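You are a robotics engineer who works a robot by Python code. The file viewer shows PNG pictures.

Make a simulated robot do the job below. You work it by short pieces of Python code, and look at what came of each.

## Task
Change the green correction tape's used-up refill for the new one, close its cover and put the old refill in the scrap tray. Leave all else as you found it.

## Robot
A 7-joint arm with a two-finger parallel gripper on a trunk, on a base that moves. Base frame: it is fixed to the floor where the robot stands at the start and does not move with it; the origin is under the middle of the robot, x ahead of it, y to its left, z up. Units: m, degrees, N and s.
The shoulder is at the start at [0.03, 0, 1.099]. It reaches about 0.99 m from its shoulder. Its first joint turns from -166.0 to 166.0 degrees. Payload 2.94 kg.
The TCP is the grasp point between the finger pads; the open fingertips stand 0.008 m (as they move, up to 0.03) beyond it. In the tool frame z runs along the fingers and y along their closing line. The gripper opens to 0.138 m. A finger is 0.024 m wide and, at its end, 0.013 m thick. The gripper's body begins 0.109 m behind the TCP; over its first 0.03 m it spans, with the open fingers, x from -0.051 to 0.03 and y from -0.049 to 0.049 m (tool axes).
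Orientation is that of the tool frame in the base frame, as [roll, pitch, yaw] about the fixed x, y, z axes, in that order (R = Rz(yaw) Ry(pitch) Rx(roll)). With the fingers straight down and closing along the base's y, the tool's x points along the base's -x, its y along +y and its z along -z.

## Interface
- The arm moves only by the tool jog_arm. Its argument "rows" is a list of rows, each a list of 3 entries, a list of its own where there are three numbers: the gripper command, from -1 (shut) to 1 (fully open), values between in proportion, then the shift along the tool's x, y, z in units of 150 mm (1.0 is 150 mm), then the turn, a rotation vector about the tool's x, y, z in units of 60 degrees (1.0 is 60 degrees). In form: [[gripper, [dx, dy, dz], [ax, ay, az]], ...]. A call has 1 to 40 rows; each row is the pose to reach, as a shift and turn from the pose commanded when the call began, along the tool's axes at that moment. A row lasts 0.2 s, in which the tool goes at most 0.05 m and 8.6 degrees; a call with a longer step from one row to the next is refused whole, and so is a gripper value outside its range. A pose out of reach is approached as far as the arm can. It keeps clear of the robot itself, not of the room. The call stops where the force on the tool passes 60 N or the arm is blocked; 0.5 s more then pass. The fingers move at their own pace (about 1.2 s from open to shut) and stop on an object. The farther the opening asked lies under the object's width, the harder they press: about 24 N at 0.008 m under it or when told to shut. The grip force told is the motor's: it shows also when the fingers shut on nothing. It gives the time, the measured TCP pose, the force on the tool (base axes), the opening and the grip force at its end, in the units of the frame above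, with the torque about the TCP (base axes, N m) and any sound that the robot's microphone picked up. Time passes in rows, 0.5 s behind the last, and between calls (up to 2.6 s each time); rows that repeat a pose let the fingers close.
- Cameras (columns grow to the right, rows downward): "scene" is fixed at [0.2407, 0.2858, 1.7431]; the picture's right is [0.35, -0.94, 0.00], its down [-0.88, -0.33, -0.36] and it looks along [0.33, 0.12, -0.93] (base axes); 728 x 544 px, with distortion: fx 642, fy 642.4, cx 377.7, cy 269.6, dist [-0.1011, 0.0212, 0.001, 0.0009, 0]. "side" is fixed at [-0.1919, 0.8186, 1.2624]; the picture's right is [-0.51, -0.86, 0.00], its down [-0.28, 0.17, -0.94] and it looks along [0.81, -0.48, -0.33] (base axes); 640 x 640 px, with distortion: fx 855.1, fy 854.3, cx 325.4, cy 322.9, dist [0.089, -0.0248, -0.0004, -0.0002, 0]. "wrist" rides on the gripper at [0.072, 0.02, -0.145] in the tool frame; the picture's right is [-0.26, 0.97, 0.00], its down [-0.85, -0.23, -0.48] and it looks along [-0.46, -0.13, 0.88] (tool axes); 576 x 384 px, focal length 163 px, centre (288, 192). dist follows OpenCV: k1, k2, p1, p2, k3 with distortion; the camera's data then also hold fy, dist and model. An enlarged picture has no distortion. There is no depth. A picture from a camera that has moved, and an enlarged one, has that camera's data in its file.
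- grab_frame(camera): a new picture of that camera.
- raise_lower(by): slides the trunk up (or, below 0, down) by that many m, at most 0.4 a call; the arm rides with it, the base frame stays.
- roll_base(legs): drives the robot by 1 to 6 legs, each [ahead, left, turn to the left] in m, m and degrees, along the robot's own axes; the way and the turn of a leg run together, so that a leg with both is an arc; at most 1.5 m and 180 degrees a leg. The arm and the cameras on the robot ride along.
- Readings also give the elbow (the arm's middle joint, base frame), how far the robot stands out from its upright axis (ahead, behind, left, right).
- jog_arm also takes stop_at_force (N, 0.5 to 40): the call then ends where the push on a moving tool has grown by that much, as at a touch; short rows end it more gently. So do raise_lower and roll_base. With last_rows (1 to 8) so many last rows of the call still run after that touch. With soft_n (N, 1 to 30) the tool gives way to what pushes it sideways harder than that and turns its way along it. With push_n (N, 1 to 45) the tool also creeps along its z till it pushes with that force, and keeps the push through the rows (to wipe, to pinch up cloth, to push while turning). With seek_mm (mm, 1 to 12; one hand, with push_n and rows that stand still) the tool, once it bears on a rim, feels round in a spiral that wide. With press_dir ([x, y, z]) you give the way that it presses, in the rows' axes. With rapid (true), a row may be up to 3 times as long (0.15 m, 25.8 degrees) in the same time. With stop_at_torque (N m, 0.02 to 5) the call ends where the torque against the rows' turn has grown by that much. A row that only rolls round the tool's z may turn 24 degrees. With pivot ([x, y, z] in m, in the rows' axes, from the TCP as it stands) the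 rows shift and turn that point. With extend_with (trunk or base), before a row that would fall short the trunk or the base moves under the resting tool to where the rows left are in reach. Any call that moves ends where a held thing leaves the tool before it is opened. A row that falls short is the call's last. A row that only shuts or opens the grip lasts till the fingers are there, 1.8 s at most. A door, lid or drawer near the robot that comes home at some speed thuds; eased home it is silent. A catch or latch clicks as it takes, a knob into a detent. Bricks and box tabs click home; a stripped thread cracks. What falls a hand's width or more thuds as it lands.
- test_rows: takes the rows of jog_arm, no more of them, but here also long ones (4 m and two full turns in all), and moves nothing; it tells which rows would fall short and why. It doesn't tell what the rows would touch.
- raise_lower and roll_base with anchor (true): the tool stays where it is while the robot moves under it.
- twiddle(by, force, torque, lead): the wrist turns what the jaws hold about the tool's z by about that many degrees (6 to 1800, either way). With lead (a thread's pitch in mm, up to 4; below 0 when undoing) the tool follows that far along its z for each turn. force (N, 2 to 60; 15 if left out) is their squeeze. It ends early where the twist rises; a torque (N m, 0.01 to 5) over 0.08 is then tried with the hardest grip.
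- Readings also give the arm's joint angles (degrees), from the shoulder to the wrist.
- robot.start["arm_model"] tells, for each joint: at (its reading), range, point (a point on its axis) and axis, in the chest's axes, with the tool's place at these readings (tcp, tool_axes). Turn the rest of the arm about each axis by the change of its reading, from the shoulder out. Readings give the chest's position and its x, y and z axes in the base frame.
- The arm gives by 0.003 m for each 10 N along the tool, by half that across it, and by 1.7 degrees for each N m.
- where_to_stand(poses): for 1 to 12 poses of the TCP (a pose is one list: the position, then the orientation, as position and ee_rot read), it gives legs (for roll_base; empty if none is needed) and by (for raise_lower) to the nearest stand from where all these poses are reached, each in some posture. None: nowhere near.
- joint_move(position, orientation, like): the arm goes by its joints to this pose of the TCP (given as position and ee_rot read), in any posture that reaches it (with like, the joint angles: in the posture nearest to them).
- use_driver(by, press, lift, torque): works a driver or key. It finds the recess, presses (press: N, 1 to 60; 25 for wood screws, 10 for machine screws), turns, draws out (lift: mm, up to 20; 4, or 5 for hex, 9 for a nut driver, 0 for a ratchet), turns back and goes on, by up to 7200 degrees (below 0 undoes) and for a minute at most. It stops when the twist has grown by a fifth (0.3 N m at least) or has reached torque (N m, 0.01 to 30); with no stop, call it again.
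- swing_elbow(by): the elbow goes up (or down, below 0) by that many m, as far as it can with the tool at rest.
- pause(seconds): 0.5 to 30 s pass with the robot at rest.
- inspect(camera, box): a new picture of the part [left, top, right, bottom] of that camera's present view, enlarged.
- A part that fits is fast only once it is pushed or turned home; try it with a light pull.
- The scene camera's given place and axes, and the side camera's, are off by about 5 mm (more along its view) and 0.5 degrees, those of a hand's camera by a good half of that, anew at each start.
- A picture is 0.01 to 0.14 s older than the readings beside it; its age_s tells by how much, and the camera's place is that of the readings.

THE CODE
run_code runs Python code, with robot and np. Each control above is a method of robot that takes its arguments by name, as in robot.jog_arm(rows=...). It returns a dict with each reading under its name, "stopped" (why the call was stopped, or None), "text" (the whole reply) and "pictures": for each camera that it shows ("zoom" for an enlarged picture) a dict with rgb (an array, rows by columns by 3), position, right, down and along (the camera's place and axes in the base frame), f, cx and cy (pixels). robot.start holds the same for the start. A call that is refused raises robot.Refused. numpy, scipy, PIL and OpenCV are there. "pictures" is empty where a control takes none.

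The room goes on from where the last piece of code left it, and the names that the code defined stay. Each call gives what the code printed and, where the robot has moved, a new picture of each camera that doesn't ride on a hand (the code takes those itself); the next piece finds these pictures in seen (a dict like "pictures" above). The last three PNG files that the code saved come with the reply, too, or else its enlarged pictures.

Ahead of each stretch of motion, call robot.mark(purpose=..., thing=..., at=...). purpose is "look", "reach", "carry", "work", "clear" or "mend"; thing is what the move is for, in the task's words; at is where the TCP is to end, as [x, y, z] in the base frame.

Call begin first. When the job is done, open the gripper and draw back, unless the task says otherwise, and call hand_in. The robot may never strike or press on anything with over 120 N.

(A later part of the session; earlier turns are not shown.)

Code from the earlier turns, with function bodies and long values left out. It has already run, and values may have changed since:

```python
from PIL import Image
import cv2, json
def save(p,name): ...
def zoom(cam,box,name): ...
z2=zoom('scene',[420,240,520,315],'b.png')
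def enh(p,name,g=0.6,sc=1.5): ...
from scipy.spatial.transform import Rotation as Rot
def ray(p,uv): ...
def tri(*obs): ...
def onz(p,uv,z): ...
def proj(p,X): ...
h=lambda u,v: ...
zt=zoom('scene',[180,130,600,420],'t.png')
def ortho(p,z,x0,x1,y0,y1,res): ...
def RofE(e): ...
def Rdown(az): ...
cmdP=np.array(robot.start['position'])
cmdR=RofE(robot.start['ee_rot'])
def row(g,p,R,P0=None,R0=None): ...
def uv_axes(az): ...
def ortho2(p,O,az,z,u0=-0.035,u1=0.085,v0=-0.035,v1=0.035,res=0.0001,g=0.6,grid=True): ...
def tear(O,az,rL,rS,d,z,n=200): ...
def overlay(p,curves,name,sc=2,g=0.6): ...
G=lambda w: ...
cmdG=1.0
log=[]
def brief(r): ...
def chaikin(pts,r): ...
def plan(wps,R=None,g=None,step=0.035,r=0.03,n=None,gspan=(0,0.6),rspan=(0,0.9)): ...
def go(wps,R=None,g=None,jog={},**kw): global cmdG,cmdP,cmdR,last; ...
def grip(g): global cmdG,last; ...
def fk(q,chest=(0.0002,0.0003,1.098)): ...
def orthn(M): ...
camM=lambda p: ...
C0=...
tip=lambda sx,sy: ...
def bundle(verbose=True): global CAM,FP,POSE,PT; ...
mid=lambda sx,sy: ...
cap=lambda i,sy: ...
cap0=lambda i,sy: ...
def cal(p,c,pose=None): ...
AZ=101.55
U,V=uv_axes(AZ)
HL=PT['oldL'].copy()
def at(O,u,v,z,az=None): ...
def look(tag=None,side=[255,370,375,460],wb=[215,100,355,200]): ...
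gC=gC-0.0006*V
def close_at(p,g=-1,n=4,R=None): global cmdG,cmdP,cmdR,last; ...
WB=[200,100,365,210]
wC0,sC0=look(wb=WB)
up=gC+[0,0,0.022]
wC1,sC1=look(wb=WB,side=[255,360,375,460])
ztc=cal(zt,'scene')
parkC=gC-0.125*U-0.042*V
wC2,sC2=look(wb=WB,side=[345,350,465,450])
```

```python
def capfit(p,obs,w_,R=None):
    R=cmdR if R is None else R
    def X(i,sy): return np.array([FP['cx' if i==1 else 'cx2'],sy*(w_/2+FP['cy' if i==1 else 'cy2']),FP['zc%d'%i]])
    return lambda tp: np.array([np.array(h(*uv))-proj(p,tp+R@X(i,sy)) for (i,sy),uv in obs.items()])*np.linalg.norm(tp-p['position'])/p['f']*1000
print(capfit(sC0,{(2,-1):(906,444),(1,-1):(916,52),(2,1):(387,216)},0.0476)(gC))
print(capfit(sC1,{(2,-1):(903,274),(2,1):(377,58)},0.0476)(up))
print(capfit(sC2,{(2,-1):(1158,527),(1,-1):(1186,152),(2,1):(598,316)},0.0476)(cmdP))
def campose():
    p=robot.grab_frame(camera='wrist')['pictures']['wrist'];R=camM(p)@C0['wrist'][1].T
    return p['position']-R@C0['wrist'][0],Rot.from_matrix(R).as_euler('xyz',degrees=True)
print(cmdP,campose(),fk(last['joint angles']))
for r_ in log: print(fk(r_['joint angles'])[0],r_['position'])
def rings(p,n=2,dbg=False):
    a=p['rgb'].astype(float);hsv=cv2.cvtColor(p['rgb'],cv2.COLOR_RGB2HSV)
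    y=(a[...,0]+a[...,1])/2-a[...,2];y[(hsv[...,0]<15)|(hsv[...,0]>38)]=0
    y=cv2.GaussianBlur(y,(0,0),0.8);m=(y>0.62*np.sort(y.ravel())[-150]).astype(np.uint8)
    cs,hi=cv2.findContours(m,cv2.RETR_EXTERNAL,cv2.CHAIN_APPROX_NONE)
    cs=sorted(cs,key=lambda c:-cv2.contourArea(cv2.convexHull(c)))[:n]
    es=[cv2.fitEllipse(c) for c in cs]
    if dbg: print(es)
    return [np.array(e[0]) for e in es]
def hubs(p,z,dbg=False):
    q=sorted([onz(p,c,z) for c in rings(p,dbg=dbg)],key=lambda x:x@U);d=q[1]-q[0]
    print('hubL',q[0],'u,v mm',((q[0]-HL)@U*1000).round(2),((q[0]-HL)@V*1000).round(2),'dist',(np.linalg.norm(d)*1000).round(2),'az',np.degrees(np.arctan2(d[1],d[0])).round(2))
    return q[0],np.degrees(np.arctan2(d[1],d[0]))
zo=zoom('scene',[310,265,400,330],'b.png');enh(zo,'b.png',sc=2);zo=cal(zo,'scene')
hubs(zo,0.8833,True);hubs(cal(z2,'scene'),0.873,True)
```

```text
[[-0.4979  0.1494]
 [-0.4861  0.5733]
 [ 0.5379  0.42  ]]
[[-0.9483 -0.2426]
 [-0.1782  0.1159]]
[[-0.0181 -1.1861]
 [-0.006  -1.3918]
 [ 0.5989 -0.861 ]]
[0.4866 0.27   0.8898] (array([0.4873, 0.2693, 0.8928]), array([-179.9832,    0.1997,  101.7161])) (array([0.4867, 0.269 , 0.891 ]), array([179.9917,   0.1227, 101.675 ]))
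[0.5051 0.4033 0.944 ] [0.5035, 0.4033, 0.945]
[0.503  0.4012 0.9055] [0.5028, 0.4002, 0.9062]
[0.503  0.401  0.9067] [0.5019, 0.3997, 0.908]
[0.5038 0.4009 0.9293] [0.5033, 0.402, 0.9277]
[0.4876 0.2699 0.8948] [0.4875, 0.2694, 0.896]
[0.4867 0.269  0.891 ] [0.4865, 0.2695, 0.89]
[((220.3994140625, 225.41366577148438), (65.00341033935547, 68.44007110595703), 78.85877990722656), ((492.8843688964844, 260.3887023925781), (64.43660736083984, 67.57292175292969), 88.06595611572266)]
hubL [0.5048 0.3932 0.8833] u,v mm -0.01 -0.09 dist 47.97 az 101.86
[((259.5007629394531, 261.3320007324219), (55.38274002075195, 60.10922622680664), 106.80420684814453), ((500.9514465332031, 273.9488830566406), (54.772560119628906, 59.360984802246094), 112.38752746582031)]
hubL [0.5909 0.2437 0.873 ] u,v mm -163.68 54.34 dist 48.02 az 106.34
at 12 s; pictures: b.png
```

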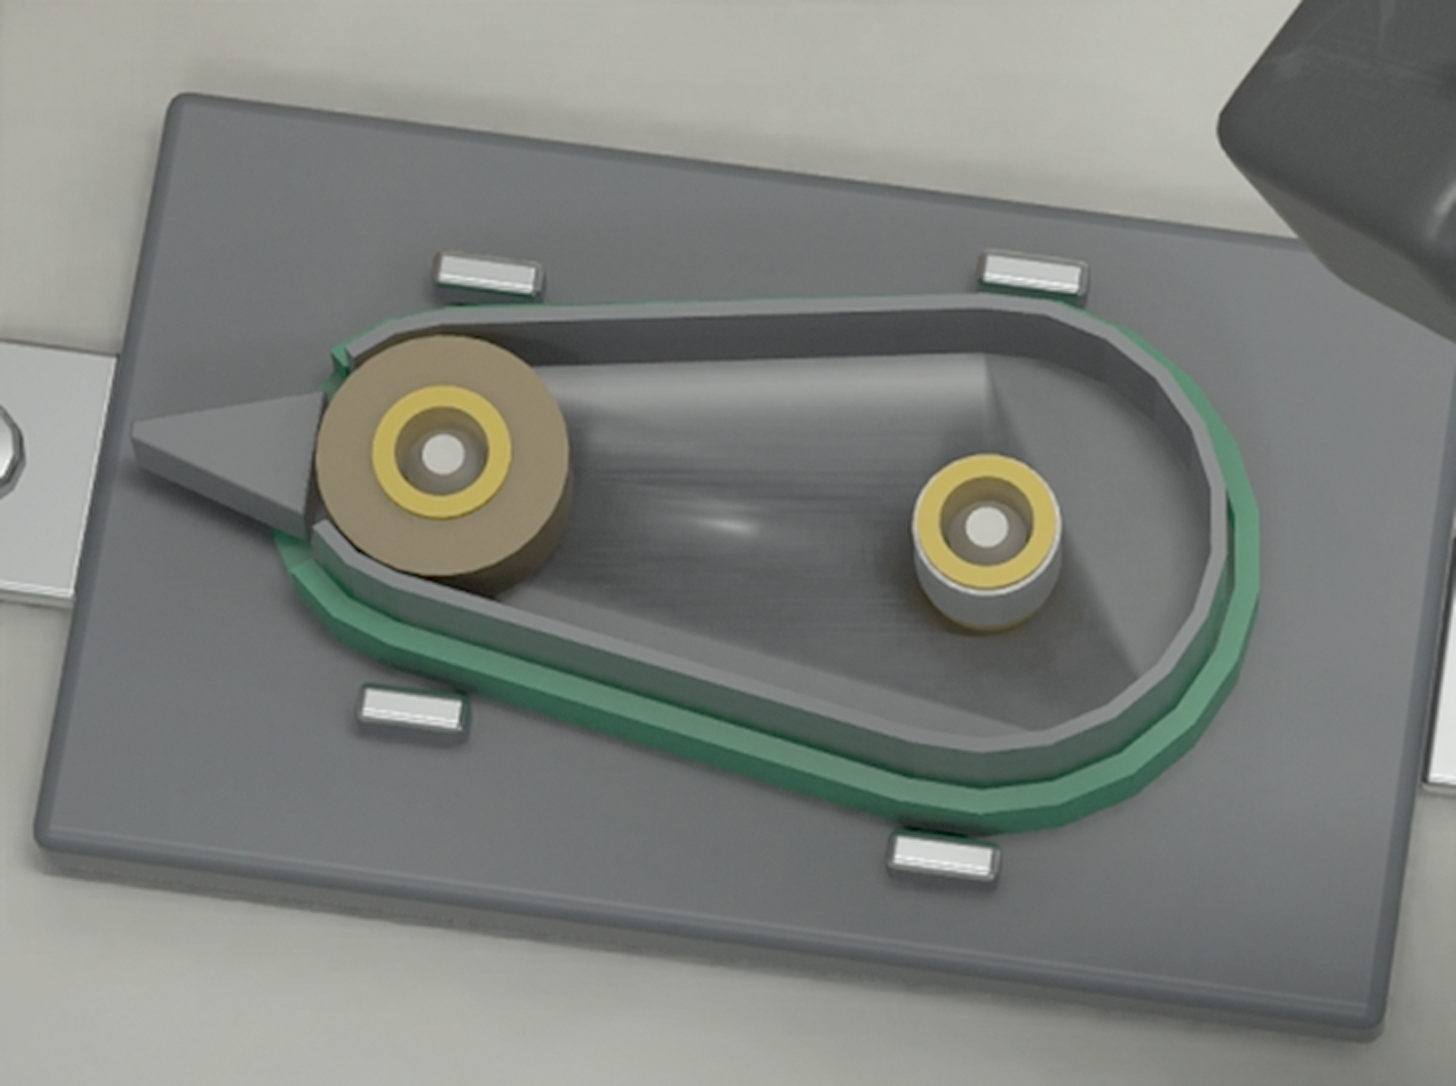

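```python
cmdP[2]=0.8913;parkC=cmdP.copy()
robot.mark(purpose='clear',thing='cover of the green correction tape',at=(parkC+[0,0,0.03]).tolist())
grip(G(0.060))
gO=gC.copy();gO[2]=0.9065
robot.mark(purpose='reach',thing='used-up refill',at=gO.tolist())
go([np.r_[parkC[:2],0.934],np.r_[gO[:2],0.938],gO],r=0.025,step=0.03)
wO,sO=look(wb=WB)
hubs(wO,0.8833,True)
```

```text
{'clock': 13.0, 'position': [0.4864, 0.2695, 0.89], 'ee_rot': [-180.0, 0.1, 101.7], 'ft_force': [0.6, -0.2, 0.1], 'wrist_torque': [0.01, 0.01, 0.02], 'grip_width': 0.0601, 'grasp_force': 0.1, 'stopped': None}
    mean force: [-0.03, -0.25, 0.2]
    joint angles: [-35.2, 36.9, -6.4, 94.1, 4.9, 49.3, 105.2]
    joints allow a turn about the tool's z of: [100.0, -320.0]
    chest position: [0.0002, 0.0003, 1.098]
{'clock': 15.3, 'position': [0.5036, 0.3999, 0.9064], 'ee_rot': [-179.9, 0.1, 101.7], 'ft_force': [-0.1, 0.3, -0.3], 'wrist_torque': [0.03, 0.03, 0.0], 'grip_width': 0.0597, 'grasp_force': 0.0, 'stopped': None}
    joint angles: [-43.6, 48.8, -6.0, 68.8, 5.0, 62.7, 115.7]
    joints allow a turn about the tool's z of: [70.0, -320.0]
    chest position: [0.0002, 0.0003, 1.098]
    err mm [ 0.8611 -1.0045 -0.1   ]
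[((263.84979248046875, 139.18548583984375), (41.690147399902344, 43.61427307128906), 162.56190490722656), ((307.6379699707031, 287.5184326171875), (31.389638900756836, 33.58913803100586), 85.04338073730469)]
hubL [0.5042 0.3948 0.8833] u,v mm 1.74 -0.38 dist 47.72 az 101.57
at 15 s; pictures: scene, side, a.png, b.png
```

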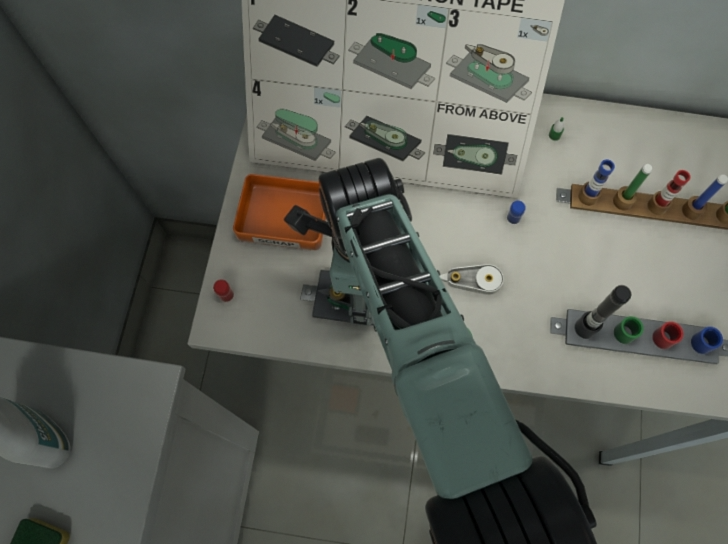

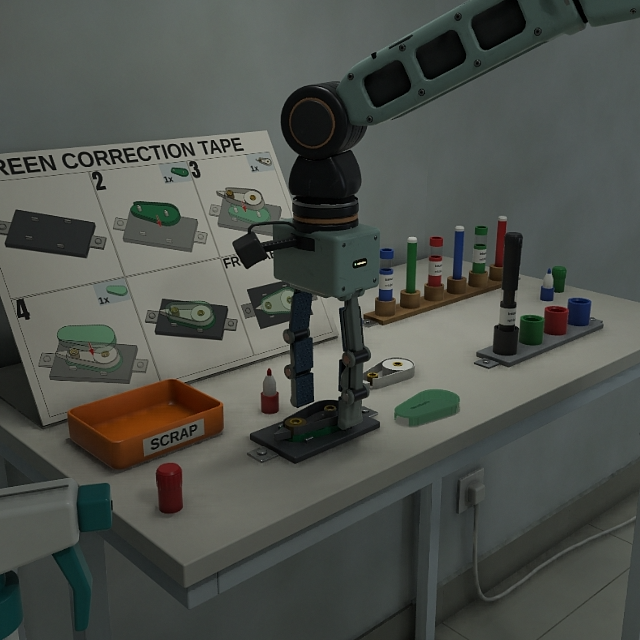

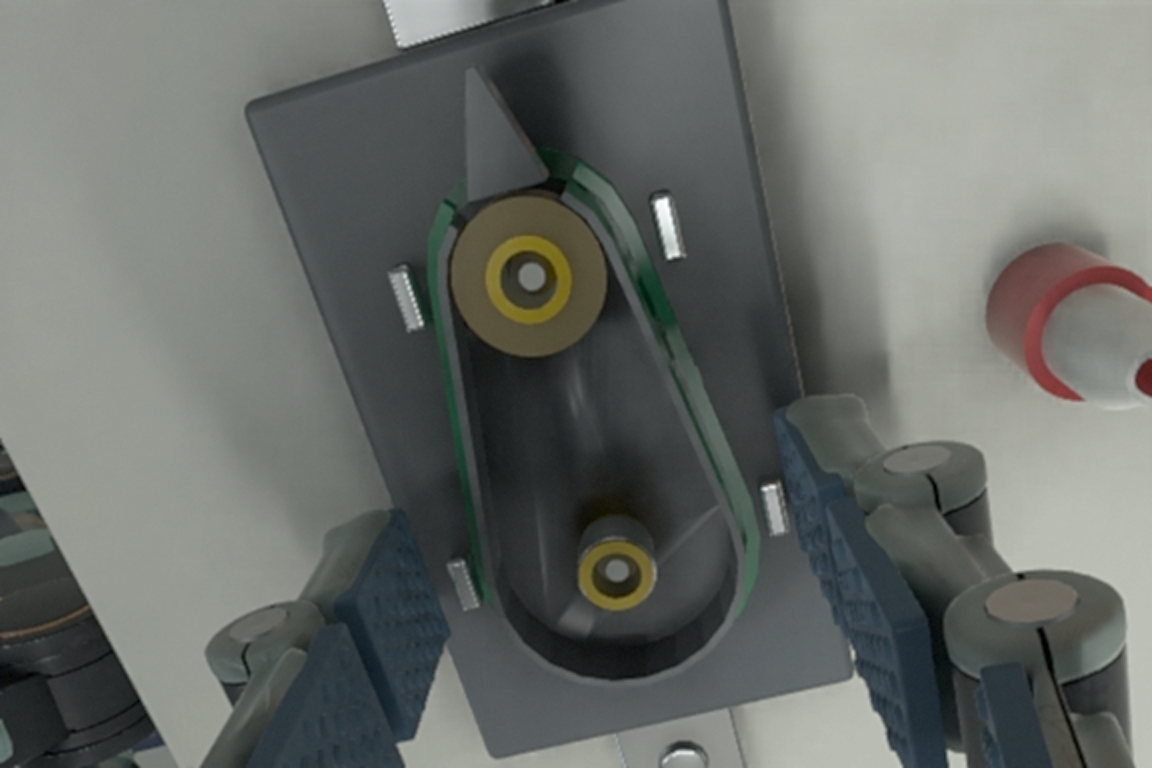

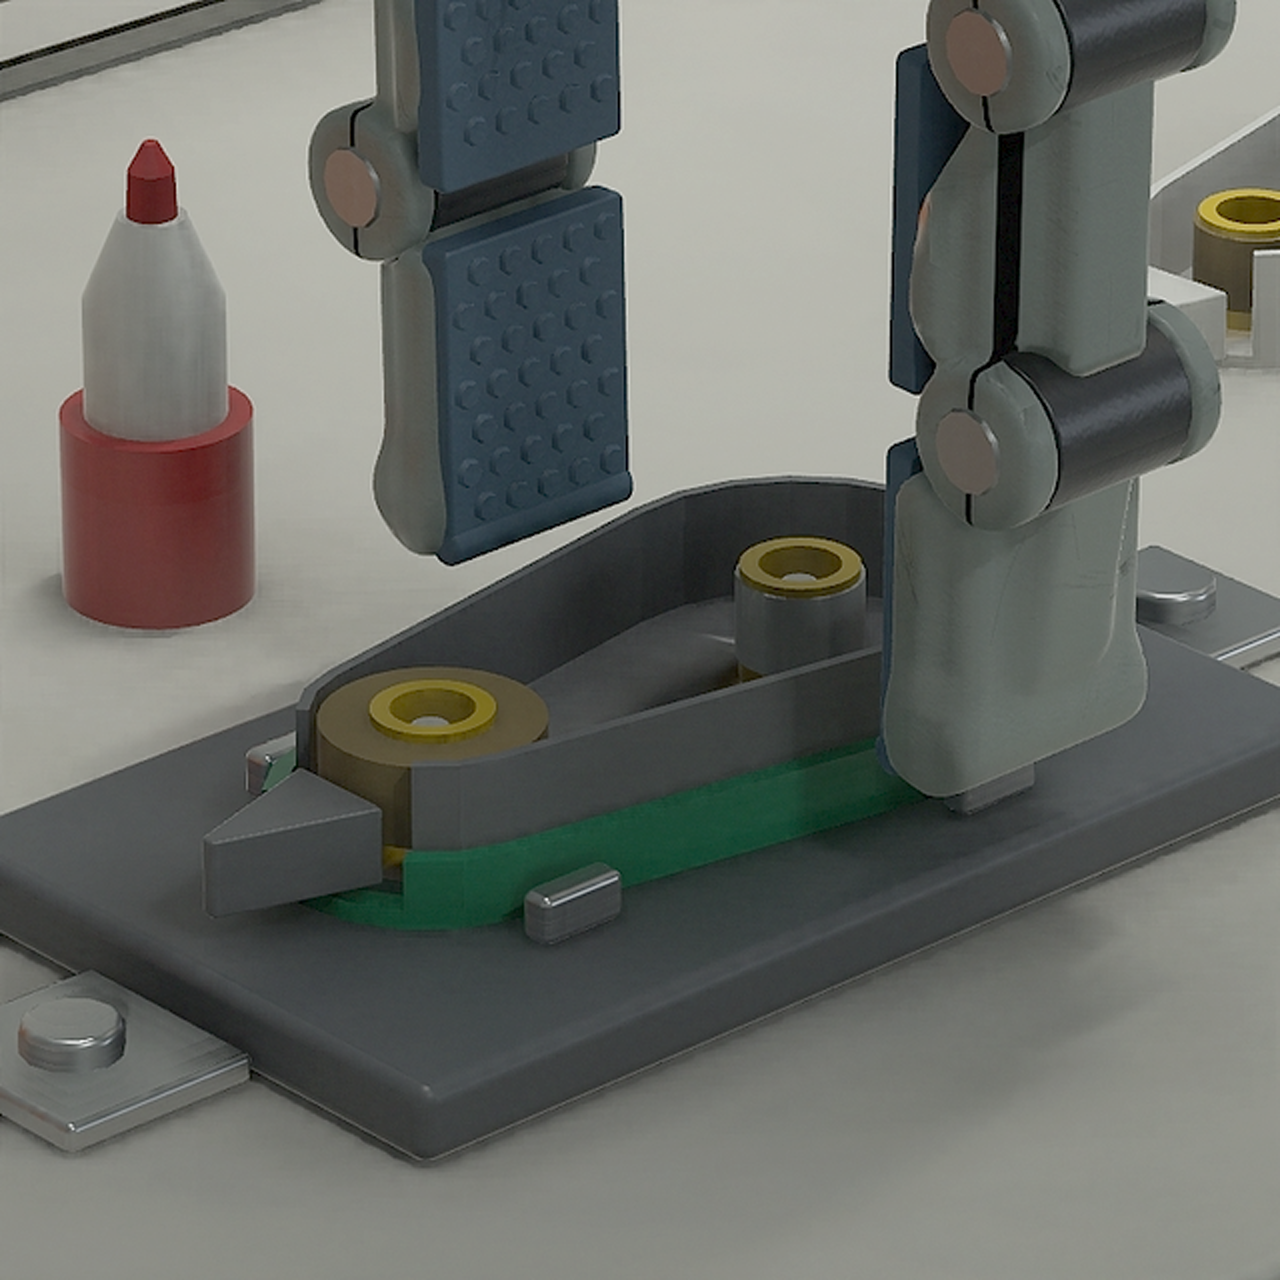

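```python
grip(-1)
wO0=cal(zoom('wrist',WB,'c.png'),'wrist');enh(wO0,'c.png',0.7,2);hubs(wO0,0.8833);poseO0=(cmdP.copy(),cmdR.copy())
assert 0.038<last['grip_width']<0.044
upO=gO+[0,0,0.022]
robot.mark(purpose='work',thing='used-up refill',at=upO.tolist())
go([upO],n=7,jog=dict(stop_at_force=25))
wO1,sO1=look(wb=WB,side=[255,360,375,460]);hubs(wO1,0.8833+0.022)
```

```text
{'clock': 16.4, 'position': [0.5036, 0.3995, 0.906], 'ee_rot': [-180.0, 0.1, 101.7], 'ft_force': [-0.4, 0.2, -0.3], 'wrist_torque': [-0.03, -0.01, -0.01], 'grip_width': 0.042, 'grasp_force': 23.2, 'stopped': None}
    mean force: [0.19, -0.06, -0.04]
    joint angles: [-43.6, 48.8, -6.0, 69.0, 5.0, 62.6, 115.6]
    joints allow a turn about the tool's z of: [70.0, -320.0]
    chest position: [0.0002, 0.0003, 1.098]
hubL [0.5041 0.3942 0.8833] u,v mm 1.21 -0.61 dist 47.91 az 101.18
{'clock': 18.0, 'position': [0.5018, 0.4003, 0.9288], 'ee_rot': [-180.0, 0.1, 101.7], 'ft_force': [-0.3, -0.3, -0.5], 'wrist_torque': [-0.03, 0.02, 0.0], 'grip_width': 0.042, 'grasp_force': 23.3, 'stopped': None}
    joint angles: [-43.7, 47.3, -6.1, 67.9, 4.9, 65.1, 115.8]
    joints allow a turn about the tool's z of: [70.0, -320.0]
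    chest position: [0.0001, 0.0003, 1.098]
    err mm [-0.9389 -0.6045  0.3   ]
hubL [0.5041 0.3943 0.9053] u,v mm 1.25 -0.57 dist 47.86 az 101.26
at 18 s; pictures: scene, side, c.png, a.png, b.png
```

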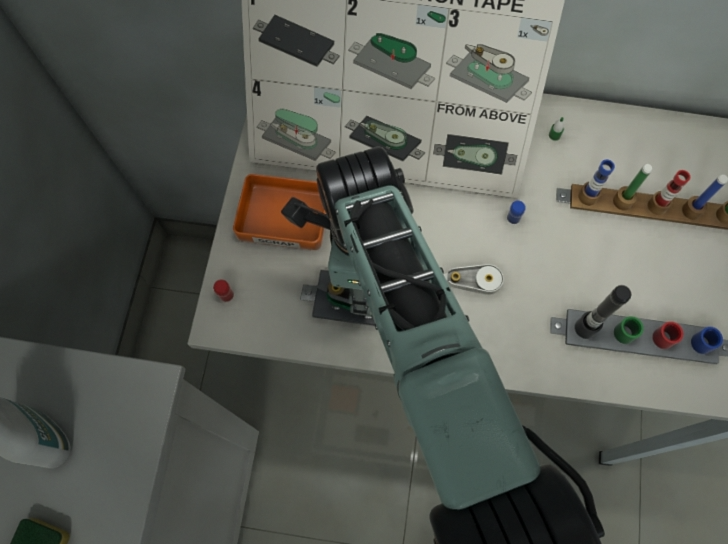

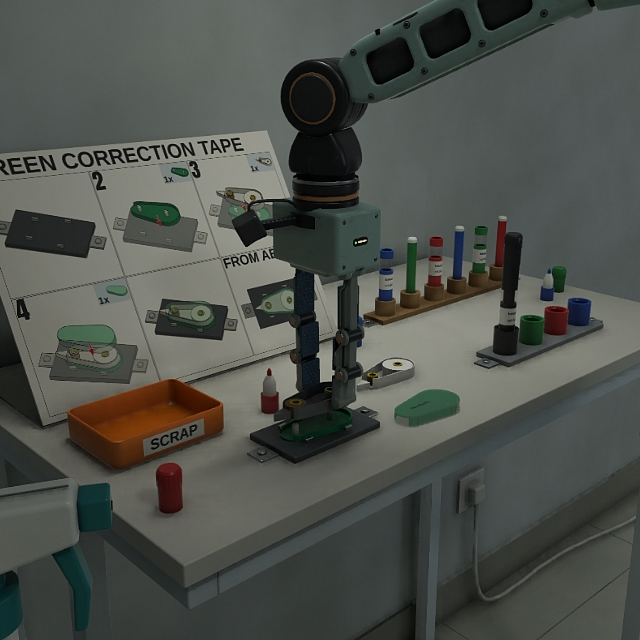

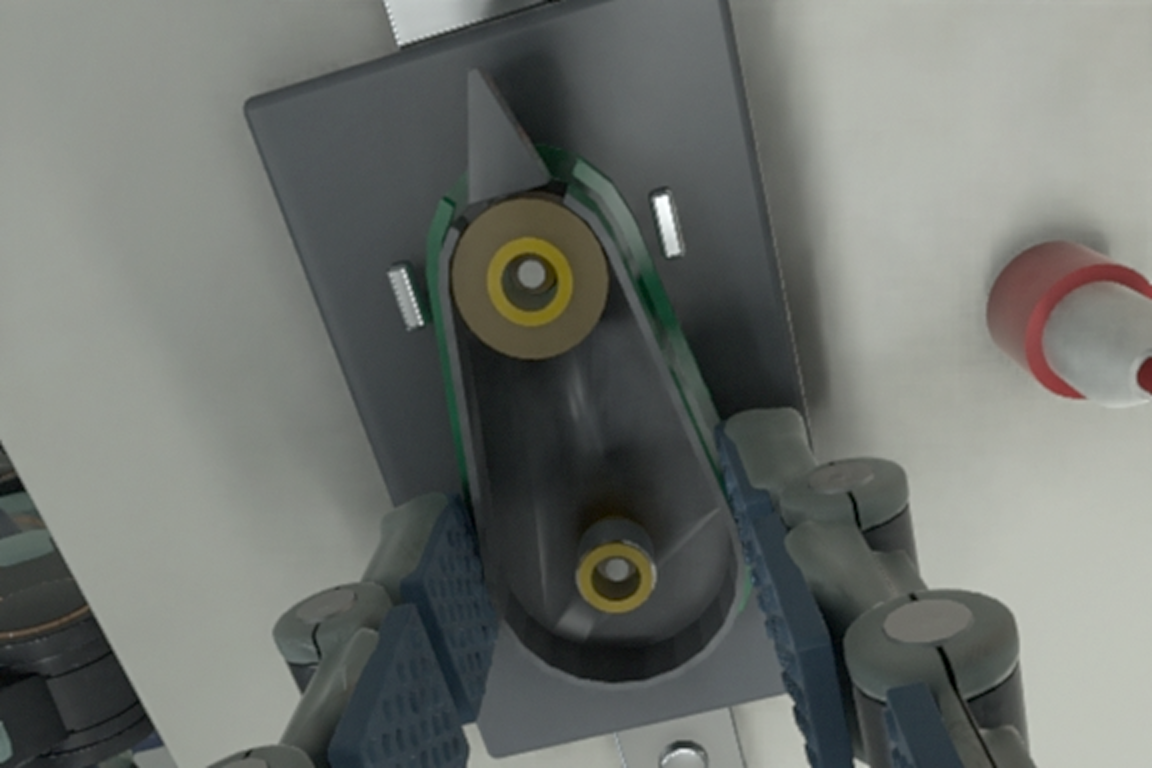

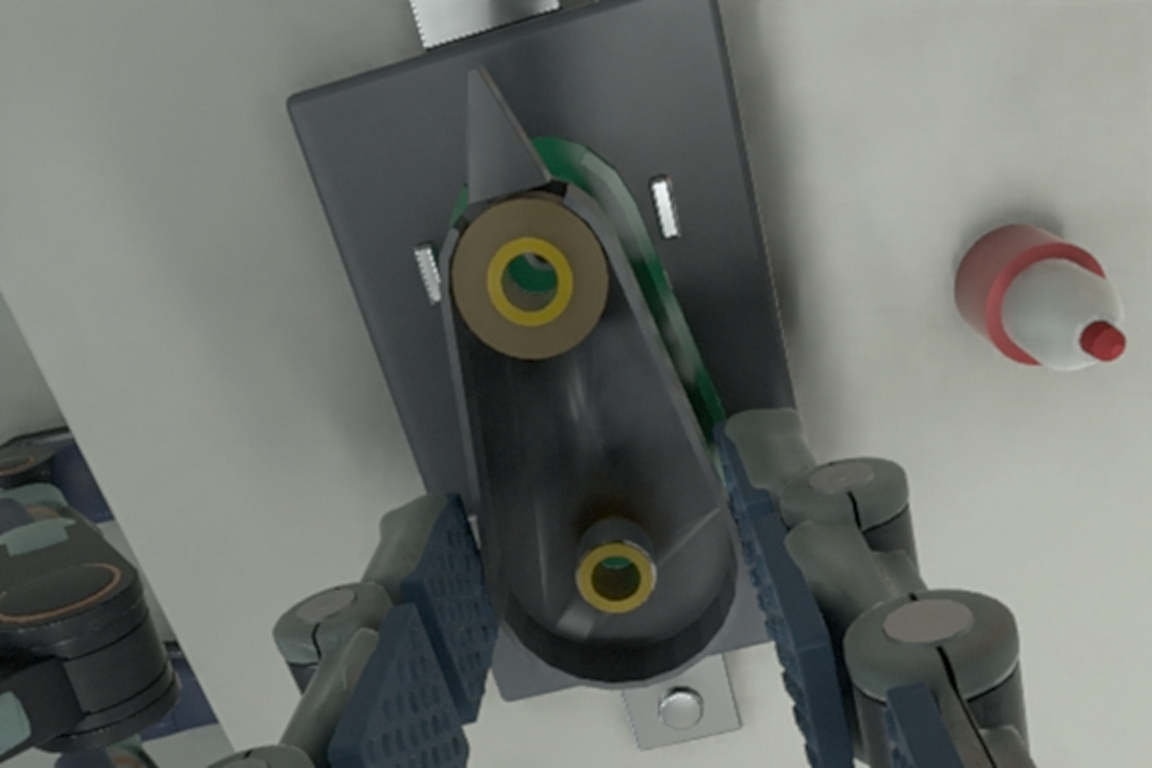

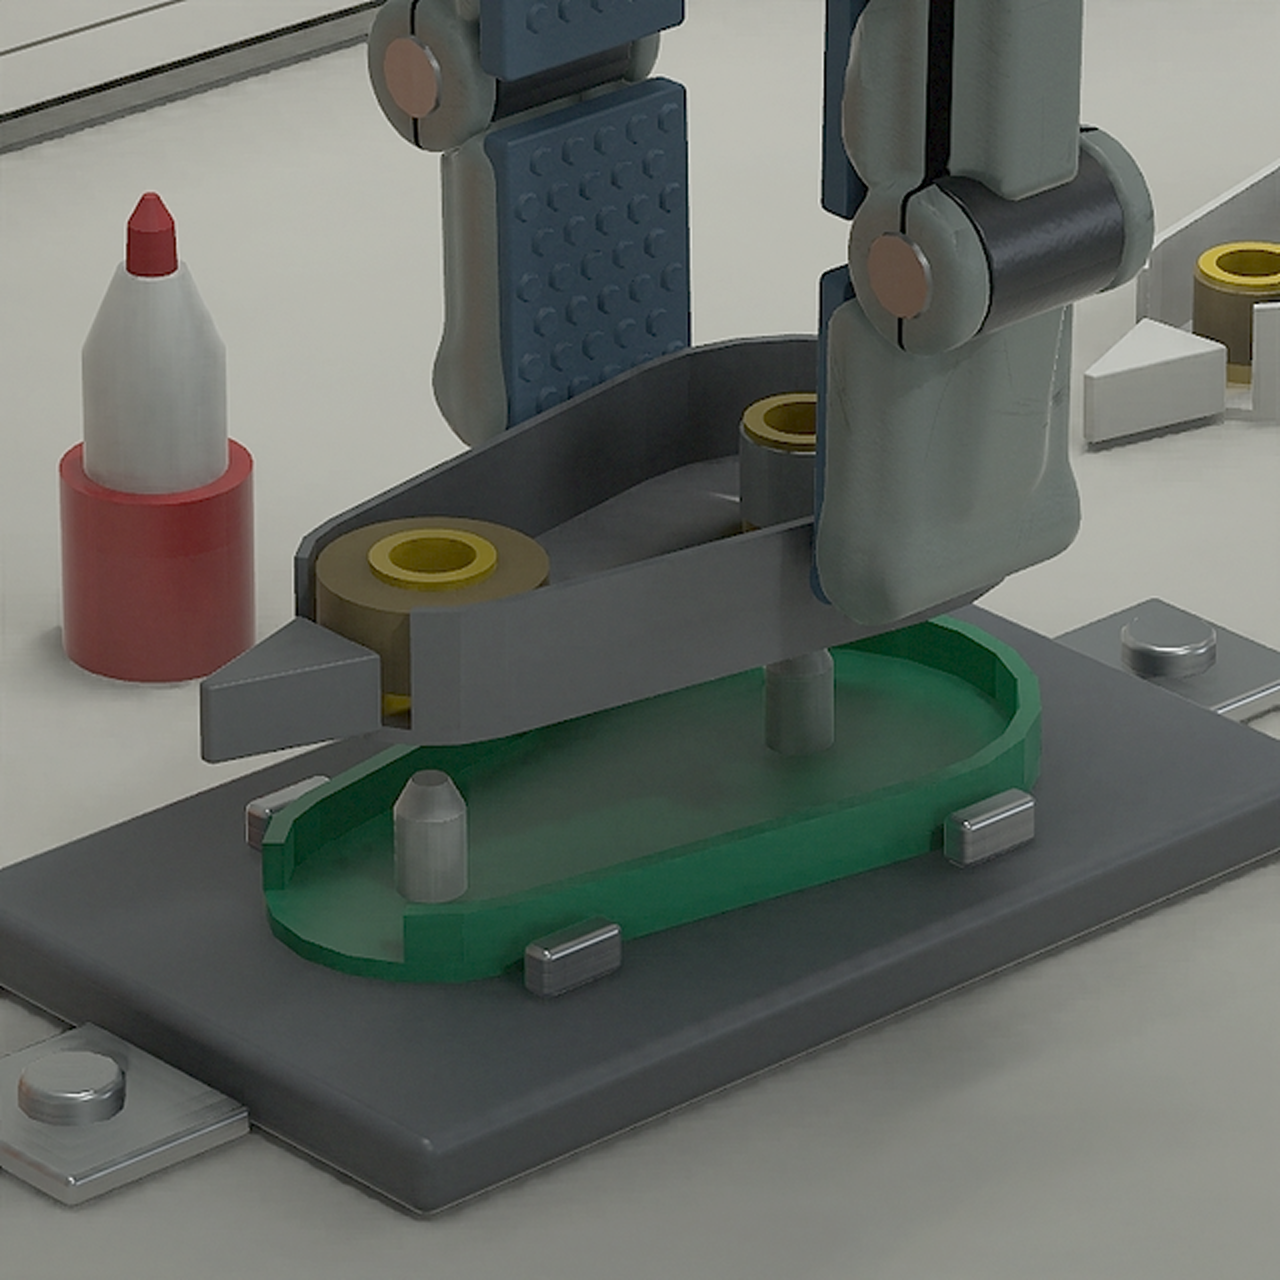

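```python
def Rtilt(az,t): return Rdown(az)@Rot.from_euler('y',t,degrees=True).as_matrix()
print(Rtilt(101,30)[:,2])
for az in (101.5,90,80):
  for t in (25,30,35,40):
    R=Rtilt(az,t);res=[]
    for z in (0.872,0.915):
        tipc=at(HL,0.132,0.108,z);p=tipc-0.028*R[:,2]
        res.append(robot.test_rows(rows=[row(-1,p,R)])['text'][:95])
    print(az,t,res)
for t in (0,30,35):
    R=Rtilt(AZ,t);p=at(HL,0.113,-0.055,0.868)-0.028*R[:,2]
    print(t,robot.test_rows(rows=[row(-1,p,R)])['text'])
```

```text
[-0.0954  0.4908 -0.866 ]
101.5 25 ['would fall short: row 1 (row 1: the arm is stretched; short by 0.005 m and 1.0 degrees; the las', 'would fall short: row 1 (row 1: the arm is stretched; short by 0.011 m and 2.0 degrees; the las']
101.5 30 ['every row is in reach', 'every row is in reach']
101.5 35 ['every row is in reach', 'every row is in reach']
101.5 40 ['every row is in reach', 'every row is in reach']
90 25 ['every row is in reach', 'every row is in reach']
90 30 ['every row is in reach', 'every row is in reach']
90 35 ['every row is in reach', 'every row is in reach']
90 40 ['every row is in reach', 'every row is in reach']
80 25 ['every row is in reach', 'every row is in reach']
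80 30 ['every row is in reach', 'every row is in reach']
80 35 ['every row is in reach', 'every row is in reach']
80 40 ['every row is in reach', 'every row is in reach']
0 every row is in reach
30 every row is in reach
35 every row is in reach
at 18 s; pictures: scene, side
```

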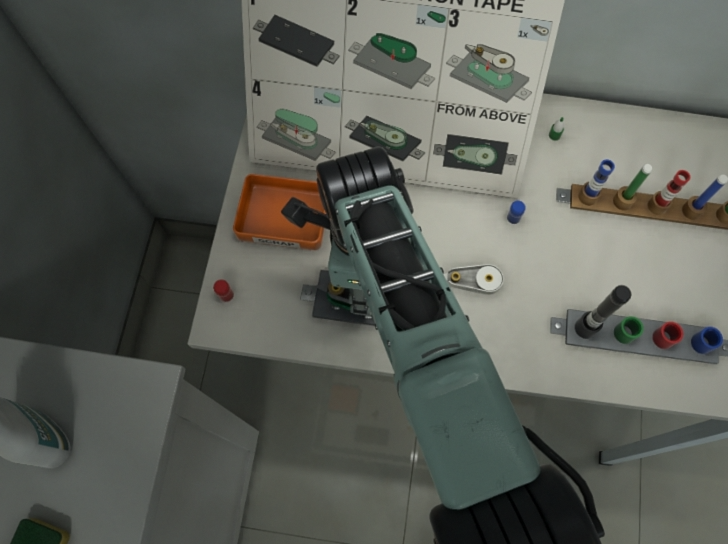

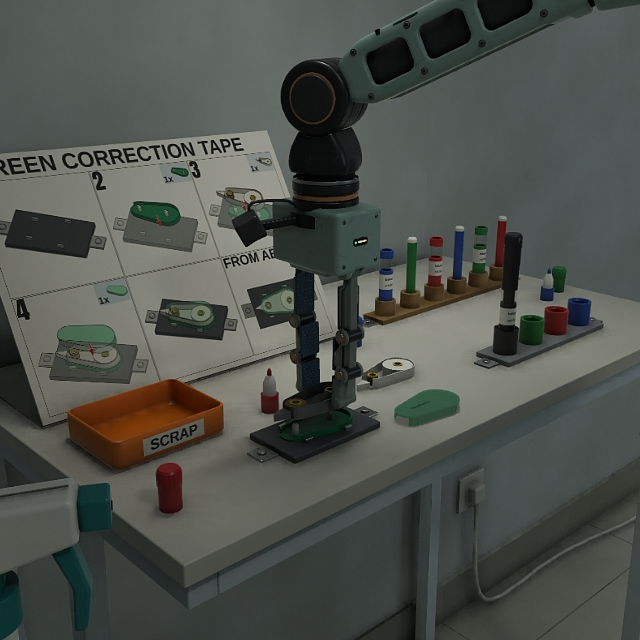

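```python
parkO=gO+0.108*U-0.054*V;parkO[2]=0.8963
robot.mark(purpose='carry',thing='used-up refill',at=parkO.tolist())
go([upO+[0,0,0.005]+0.015*U-0.007*V,np.r_[parkO[:2],0.932],parkO],r=0.022,step=0.022)
assert last['stopped'] is None and last['grip_width']>0.038
robot.mark(purpose='clear',thing='used-up refill',at=(parkO+[0,0,0.04]).tolist())
grip(G(0.058))
HN=np.array([0.5909,0.2437,0.873]);AZN=106.3
gN=at(HN,0.008,-0.0006,0.8962,AZN)
robot.mark(purpose='reach',thing='new refill',at=gN.tolist())
go([np.r_[parkO[:2],0.945],np.r_[gN[:2],0.945],gN],Rdown(AZN),r=0.032,step=0.04,rspan=(0.15,0.8))
wN,sN=look(wb=WB,side=[330,320,450,410]);hubs(wN,0.873,True)
zb=cal(zoom('scene',[235,255,425,375],'c.png'),'scene');enh(zb,'c.png',0.7,2)
```

```text
{'clock': 20.5, 'position': [0.4277, 0.4951, 0.8966], 'ee_rot': [-180.0, 0.1, 101.7], 'ft_force': [0.1, -0.2, 1.3], 'wrist_torque': [0.01, 0.02, 0.01], 'grip_width': 0.042, 'grasp_force': 24.0, 'stopped': None}
    joint angles: [-54.2, 52.6, -5.7, 63.4, 5.0, 64.3, 126.8]
    joints allow a turn about the tool's z of: [60.0, -330.0]
    chest position: [0.0002, 0.0002, 1.098]
    err mm [-0.5083 -0.8055  0.3   ]
{'clock': 21.1, 'position': [0.4276, 0.4952, 0.8965], 'ee_rot': [-180.0, 0.1, 101.7], 'ft_force': [0.1, 0.1, 0.7], 'wrist_torque': [0.0, -0.01, -0.01], 'grip_width': 0.0578, 'grasp_force': 0.1, 'stopped': None}
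    mean force: [0.05, 0.07, 0.27]
    joint angles: [-54.2, 52.6, -5.8, 63.5, 5.0, 64.3, 126.8]
    joints allow a turn about the tool's z of: [60.0, -330.0]
    chest position: [0.0002, 0.0003, 1.098]
{'clock': 24.4, 'position': [0.5872, 0.2495, 0.8962], 'ee_rot': [-180.0, 0.0, 105.9], 'ft_force': [-0.3, 0.9, -0.1], 'wrist_torque': [0.03, -0.06, -0.02], 'grip_width': 0.0578, 'grasp_force': 0.0, 'stopped': None}
    joint angles: [-28.2, 48.2, -6.9, 72.0, 5.9, 60.2, 94.7]
    joints allow a turn about the tool's z of: [100.0, -300.0]
    chest position: [0.0001, 0.0003, 1.098]
    err mm [-0.8788 -1.71    0.    ]
[((265.5620422363281, 136.99562072753906), (41.48277282714844, 44.07423400878906), 158.84559631347656), ((307.0, 272.5), (0.0, 1.0), 0.0)]
hubL [0.5897 0.2505 0.873 ] u,v mm -156.78 54.51 dist 43.06 az 107.01
at 24 s; pictures: scene, side, a.png, b.png, c.png
```

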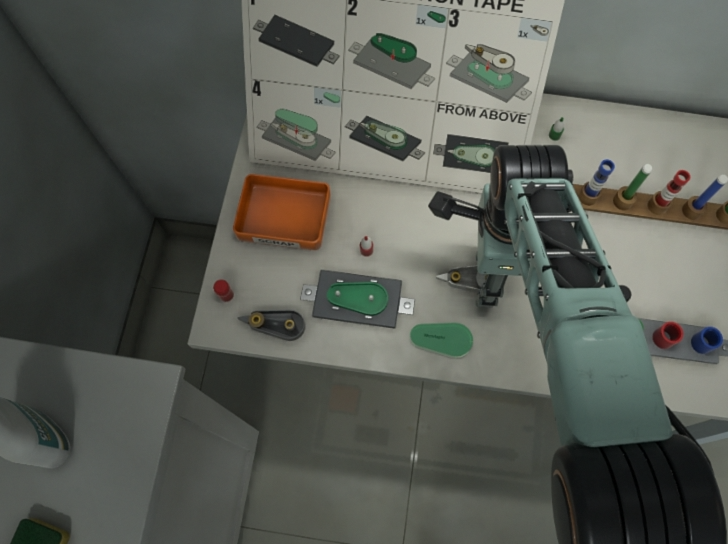

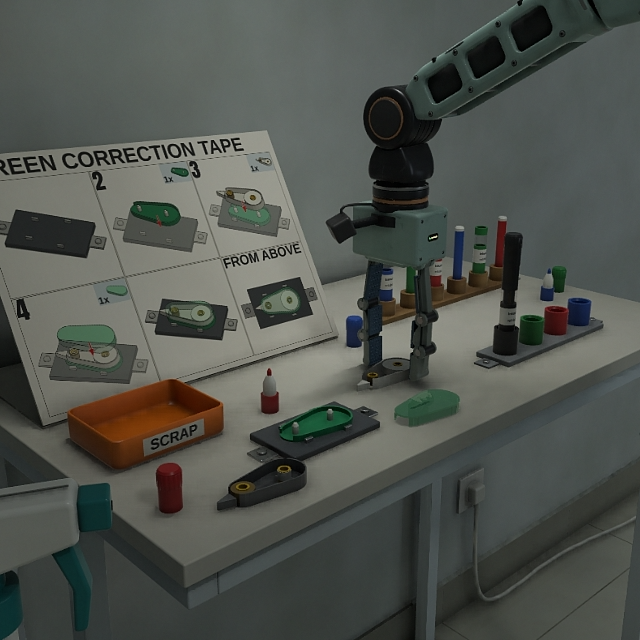

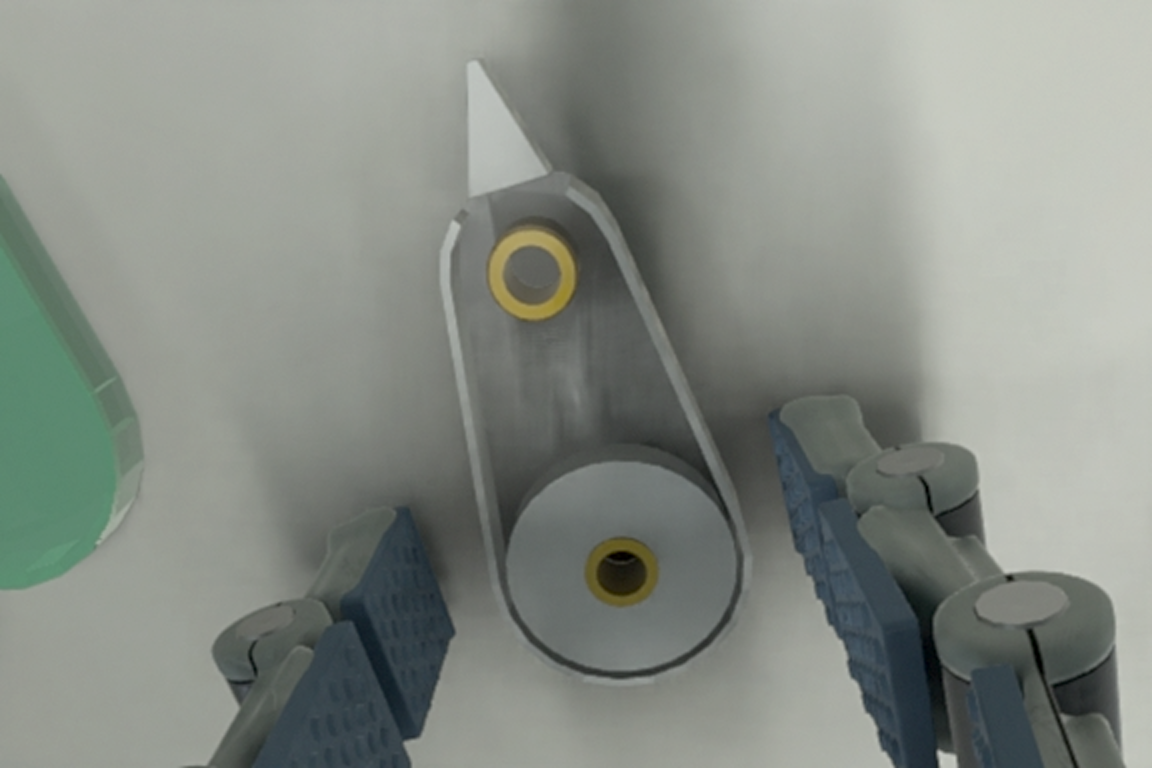

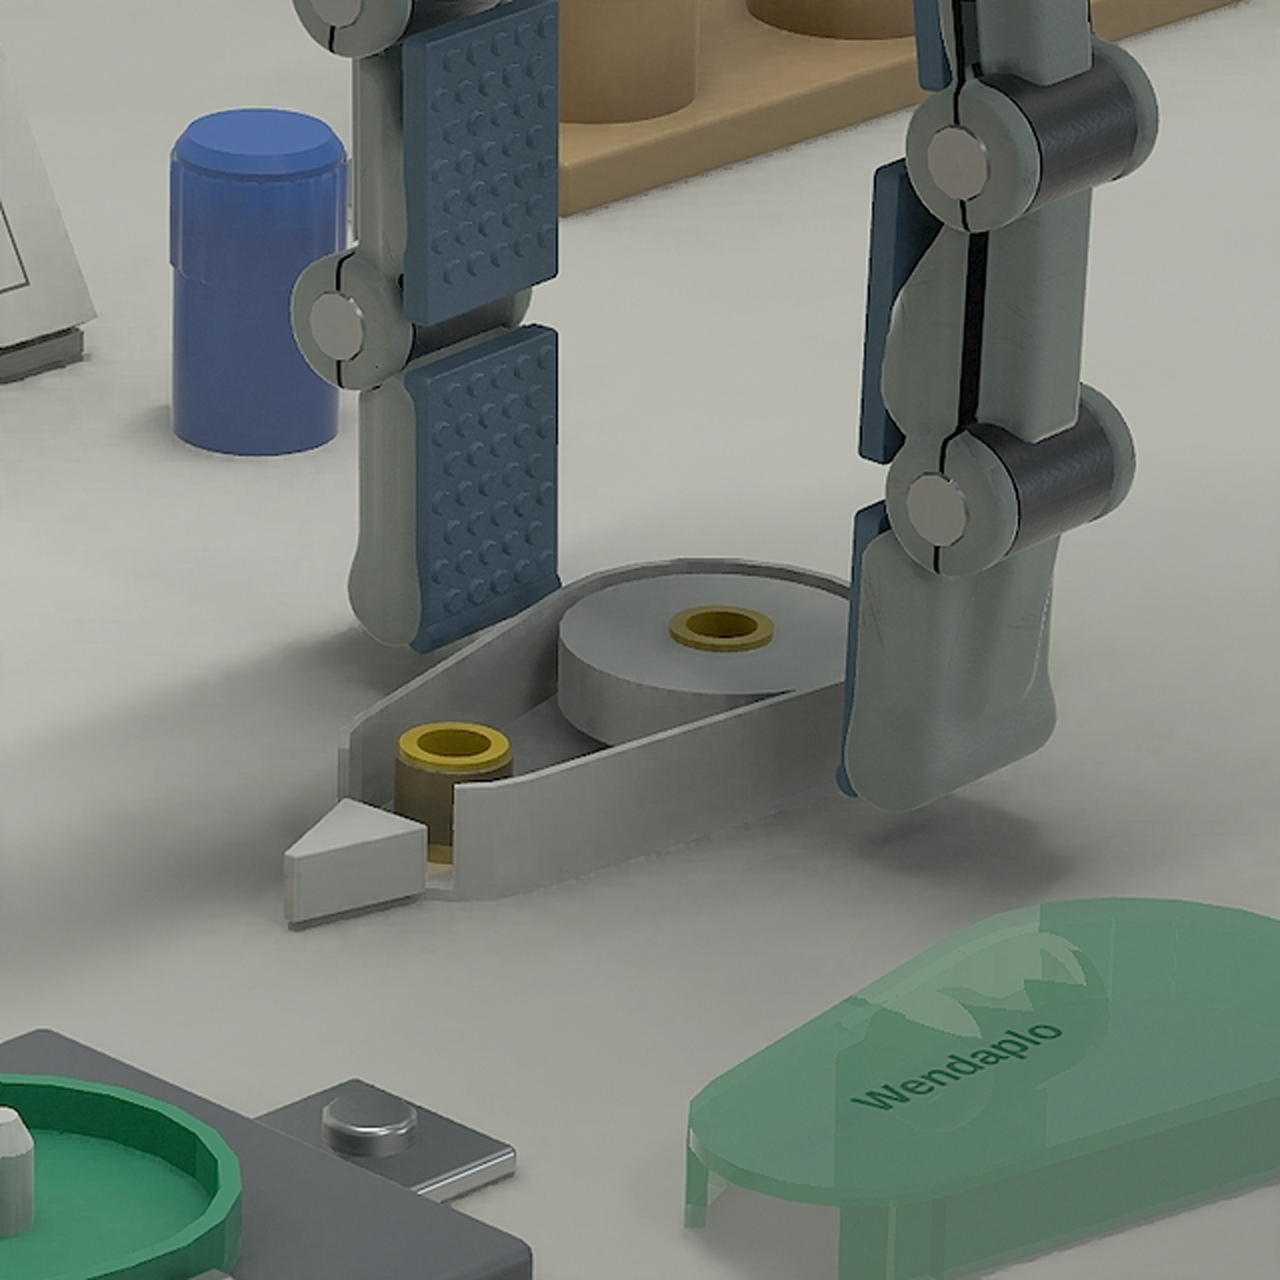

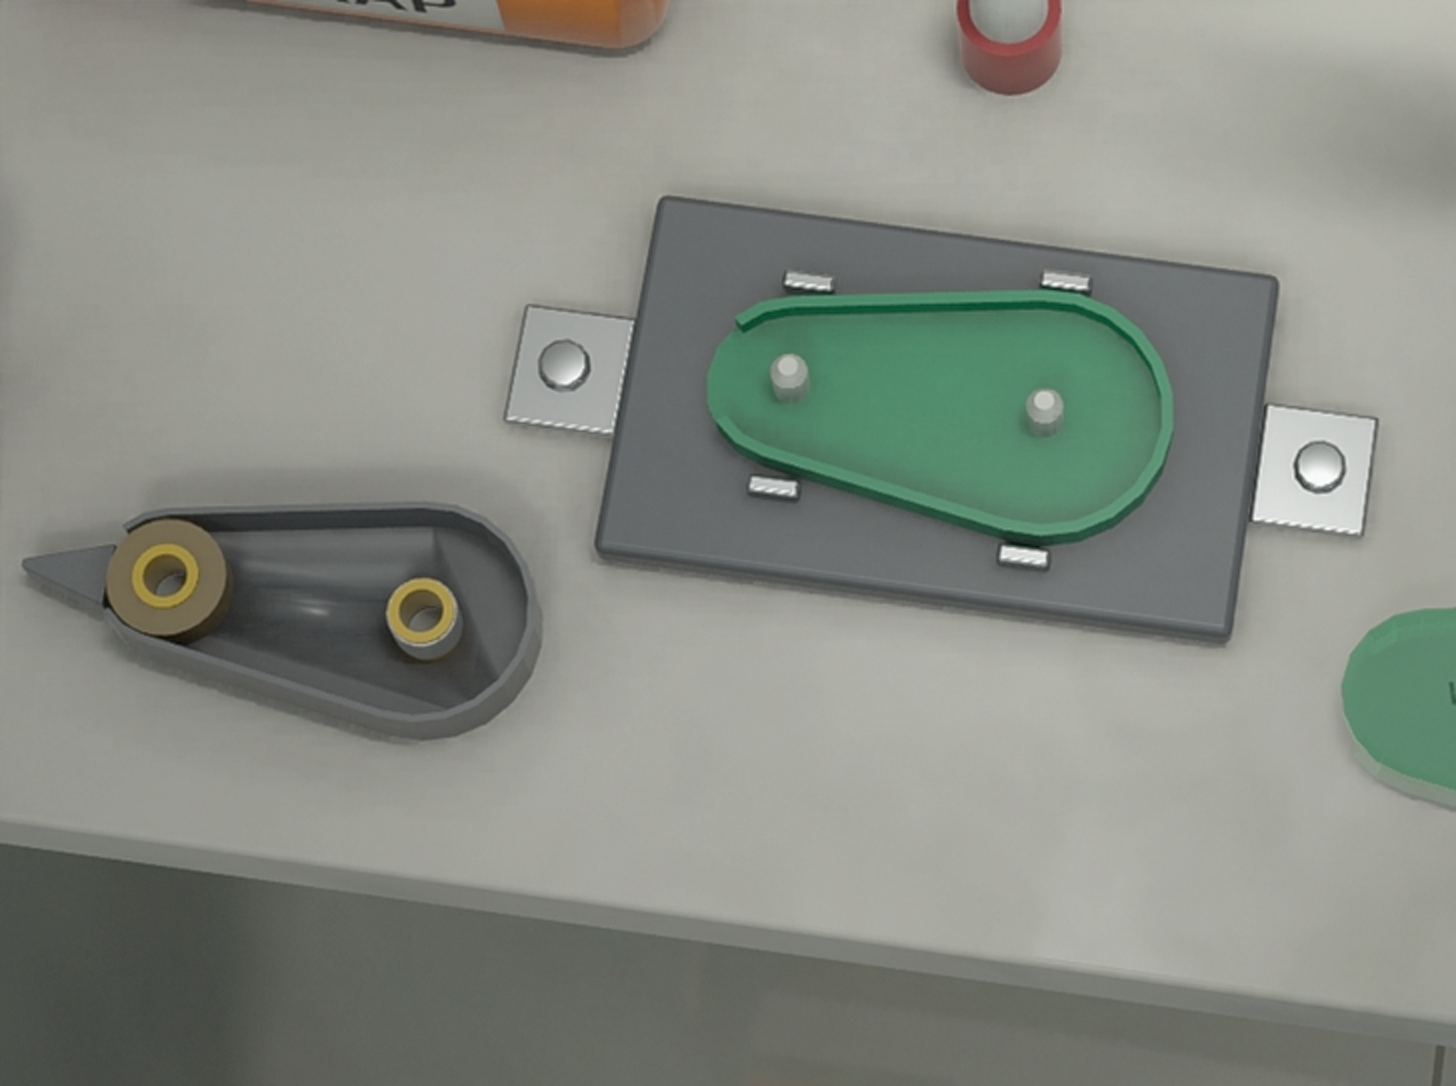

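```python
grip(-1)
def ringfit(p,c0,z,rad=0.004):
    # centre of the bore: strongest fall of yellowness inward along rays, in the plane z
    a=p['rgb'].astype(np.float32);y=cv2.GaussianBlur((a[...,0]+a[...,1])/2-a[...,2],(0,0),0.6)
    c=onz(p,c0,z)
    for it in range(3):
        th=np.linspace(0,2*np.pi,48,endpoint=False);rs=np.arange(0.003,0.0072,0.00005)
        D=np.stack([np.cos(th),np.sin(th),0*th],-1);X=c+D[:,None,:]*rs[None,:,None]
        uv=proj(p,X).astype(np.float32);s=cv2.remap(y,uv[...,0],uv[...,1],cv2.INTER_LINEAR)
        wgt=np.clip(s-0.75*s.max(1,keepdims=True),0,None);rm=(wgt*rs).sum(1)/wgt.sum(1)
        c=c+2*(rm[:,None]*D).mean(0)
    return c
def inhand(p,pose,zoff=-0.0232):
    tp,tR=pose;L=ringfit(p,(308,288),tp[2]+zoff);S=ringfit(p,(265,139),tp[2]+zoff)
    l,s=tR.T@(L-tp),tR.T@(S-tp);print('in hand L',l*1000,'S',s*1000,'yaw',np.degrees(np.arctan2(-(s-l)[1],(s-l)[0])).round(2));return l,s
wN0,sN0=look(wb=WB,side=[330,320,450,410])
inhand(wO,poseO0);inhand(wO0,poseO0);lN,sN_=inhand(wN0,(cmdP,cmdR))
```

```text
{'clock': 25.1, 'position': [0.5872, 0.2495, 0.8963], 'ee_rot': [180.0, 0.0, 106.3], 'ft_force': [-1.7, 0.1, 0.6], 'wrist_torque': [0.01, 0.02, -0.01], 'grip_width': 0.0421, 'grasp_force': 24.1, 'stopped': None}
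    mean force: [0.14, 0.18, -0.06]
    joint angles: [-28.1, 48.2, -6.8, 72.0, 5.8, 60.2, 94.3]
    joints allow a turn about the tool's z of: [100.0, -300.0]
    chest position: [0.0002, 0.0003, 1.098]
in hand L [-6.2511  0.2446 23.2   ] S [41.3214  0.1428 23.2   ] yaw 0.12
in hand L [-6.6857  0.0452 23.2   ] S [40.9794  0.2142 23.2   ] yaw -0.2
in hand L [-5.6427  0.0117 23.2   ] S [42.1397  0.7549 23.2   ] yaw -0.89
at 25 s; pictures: scene, side, a.png, b.png
```

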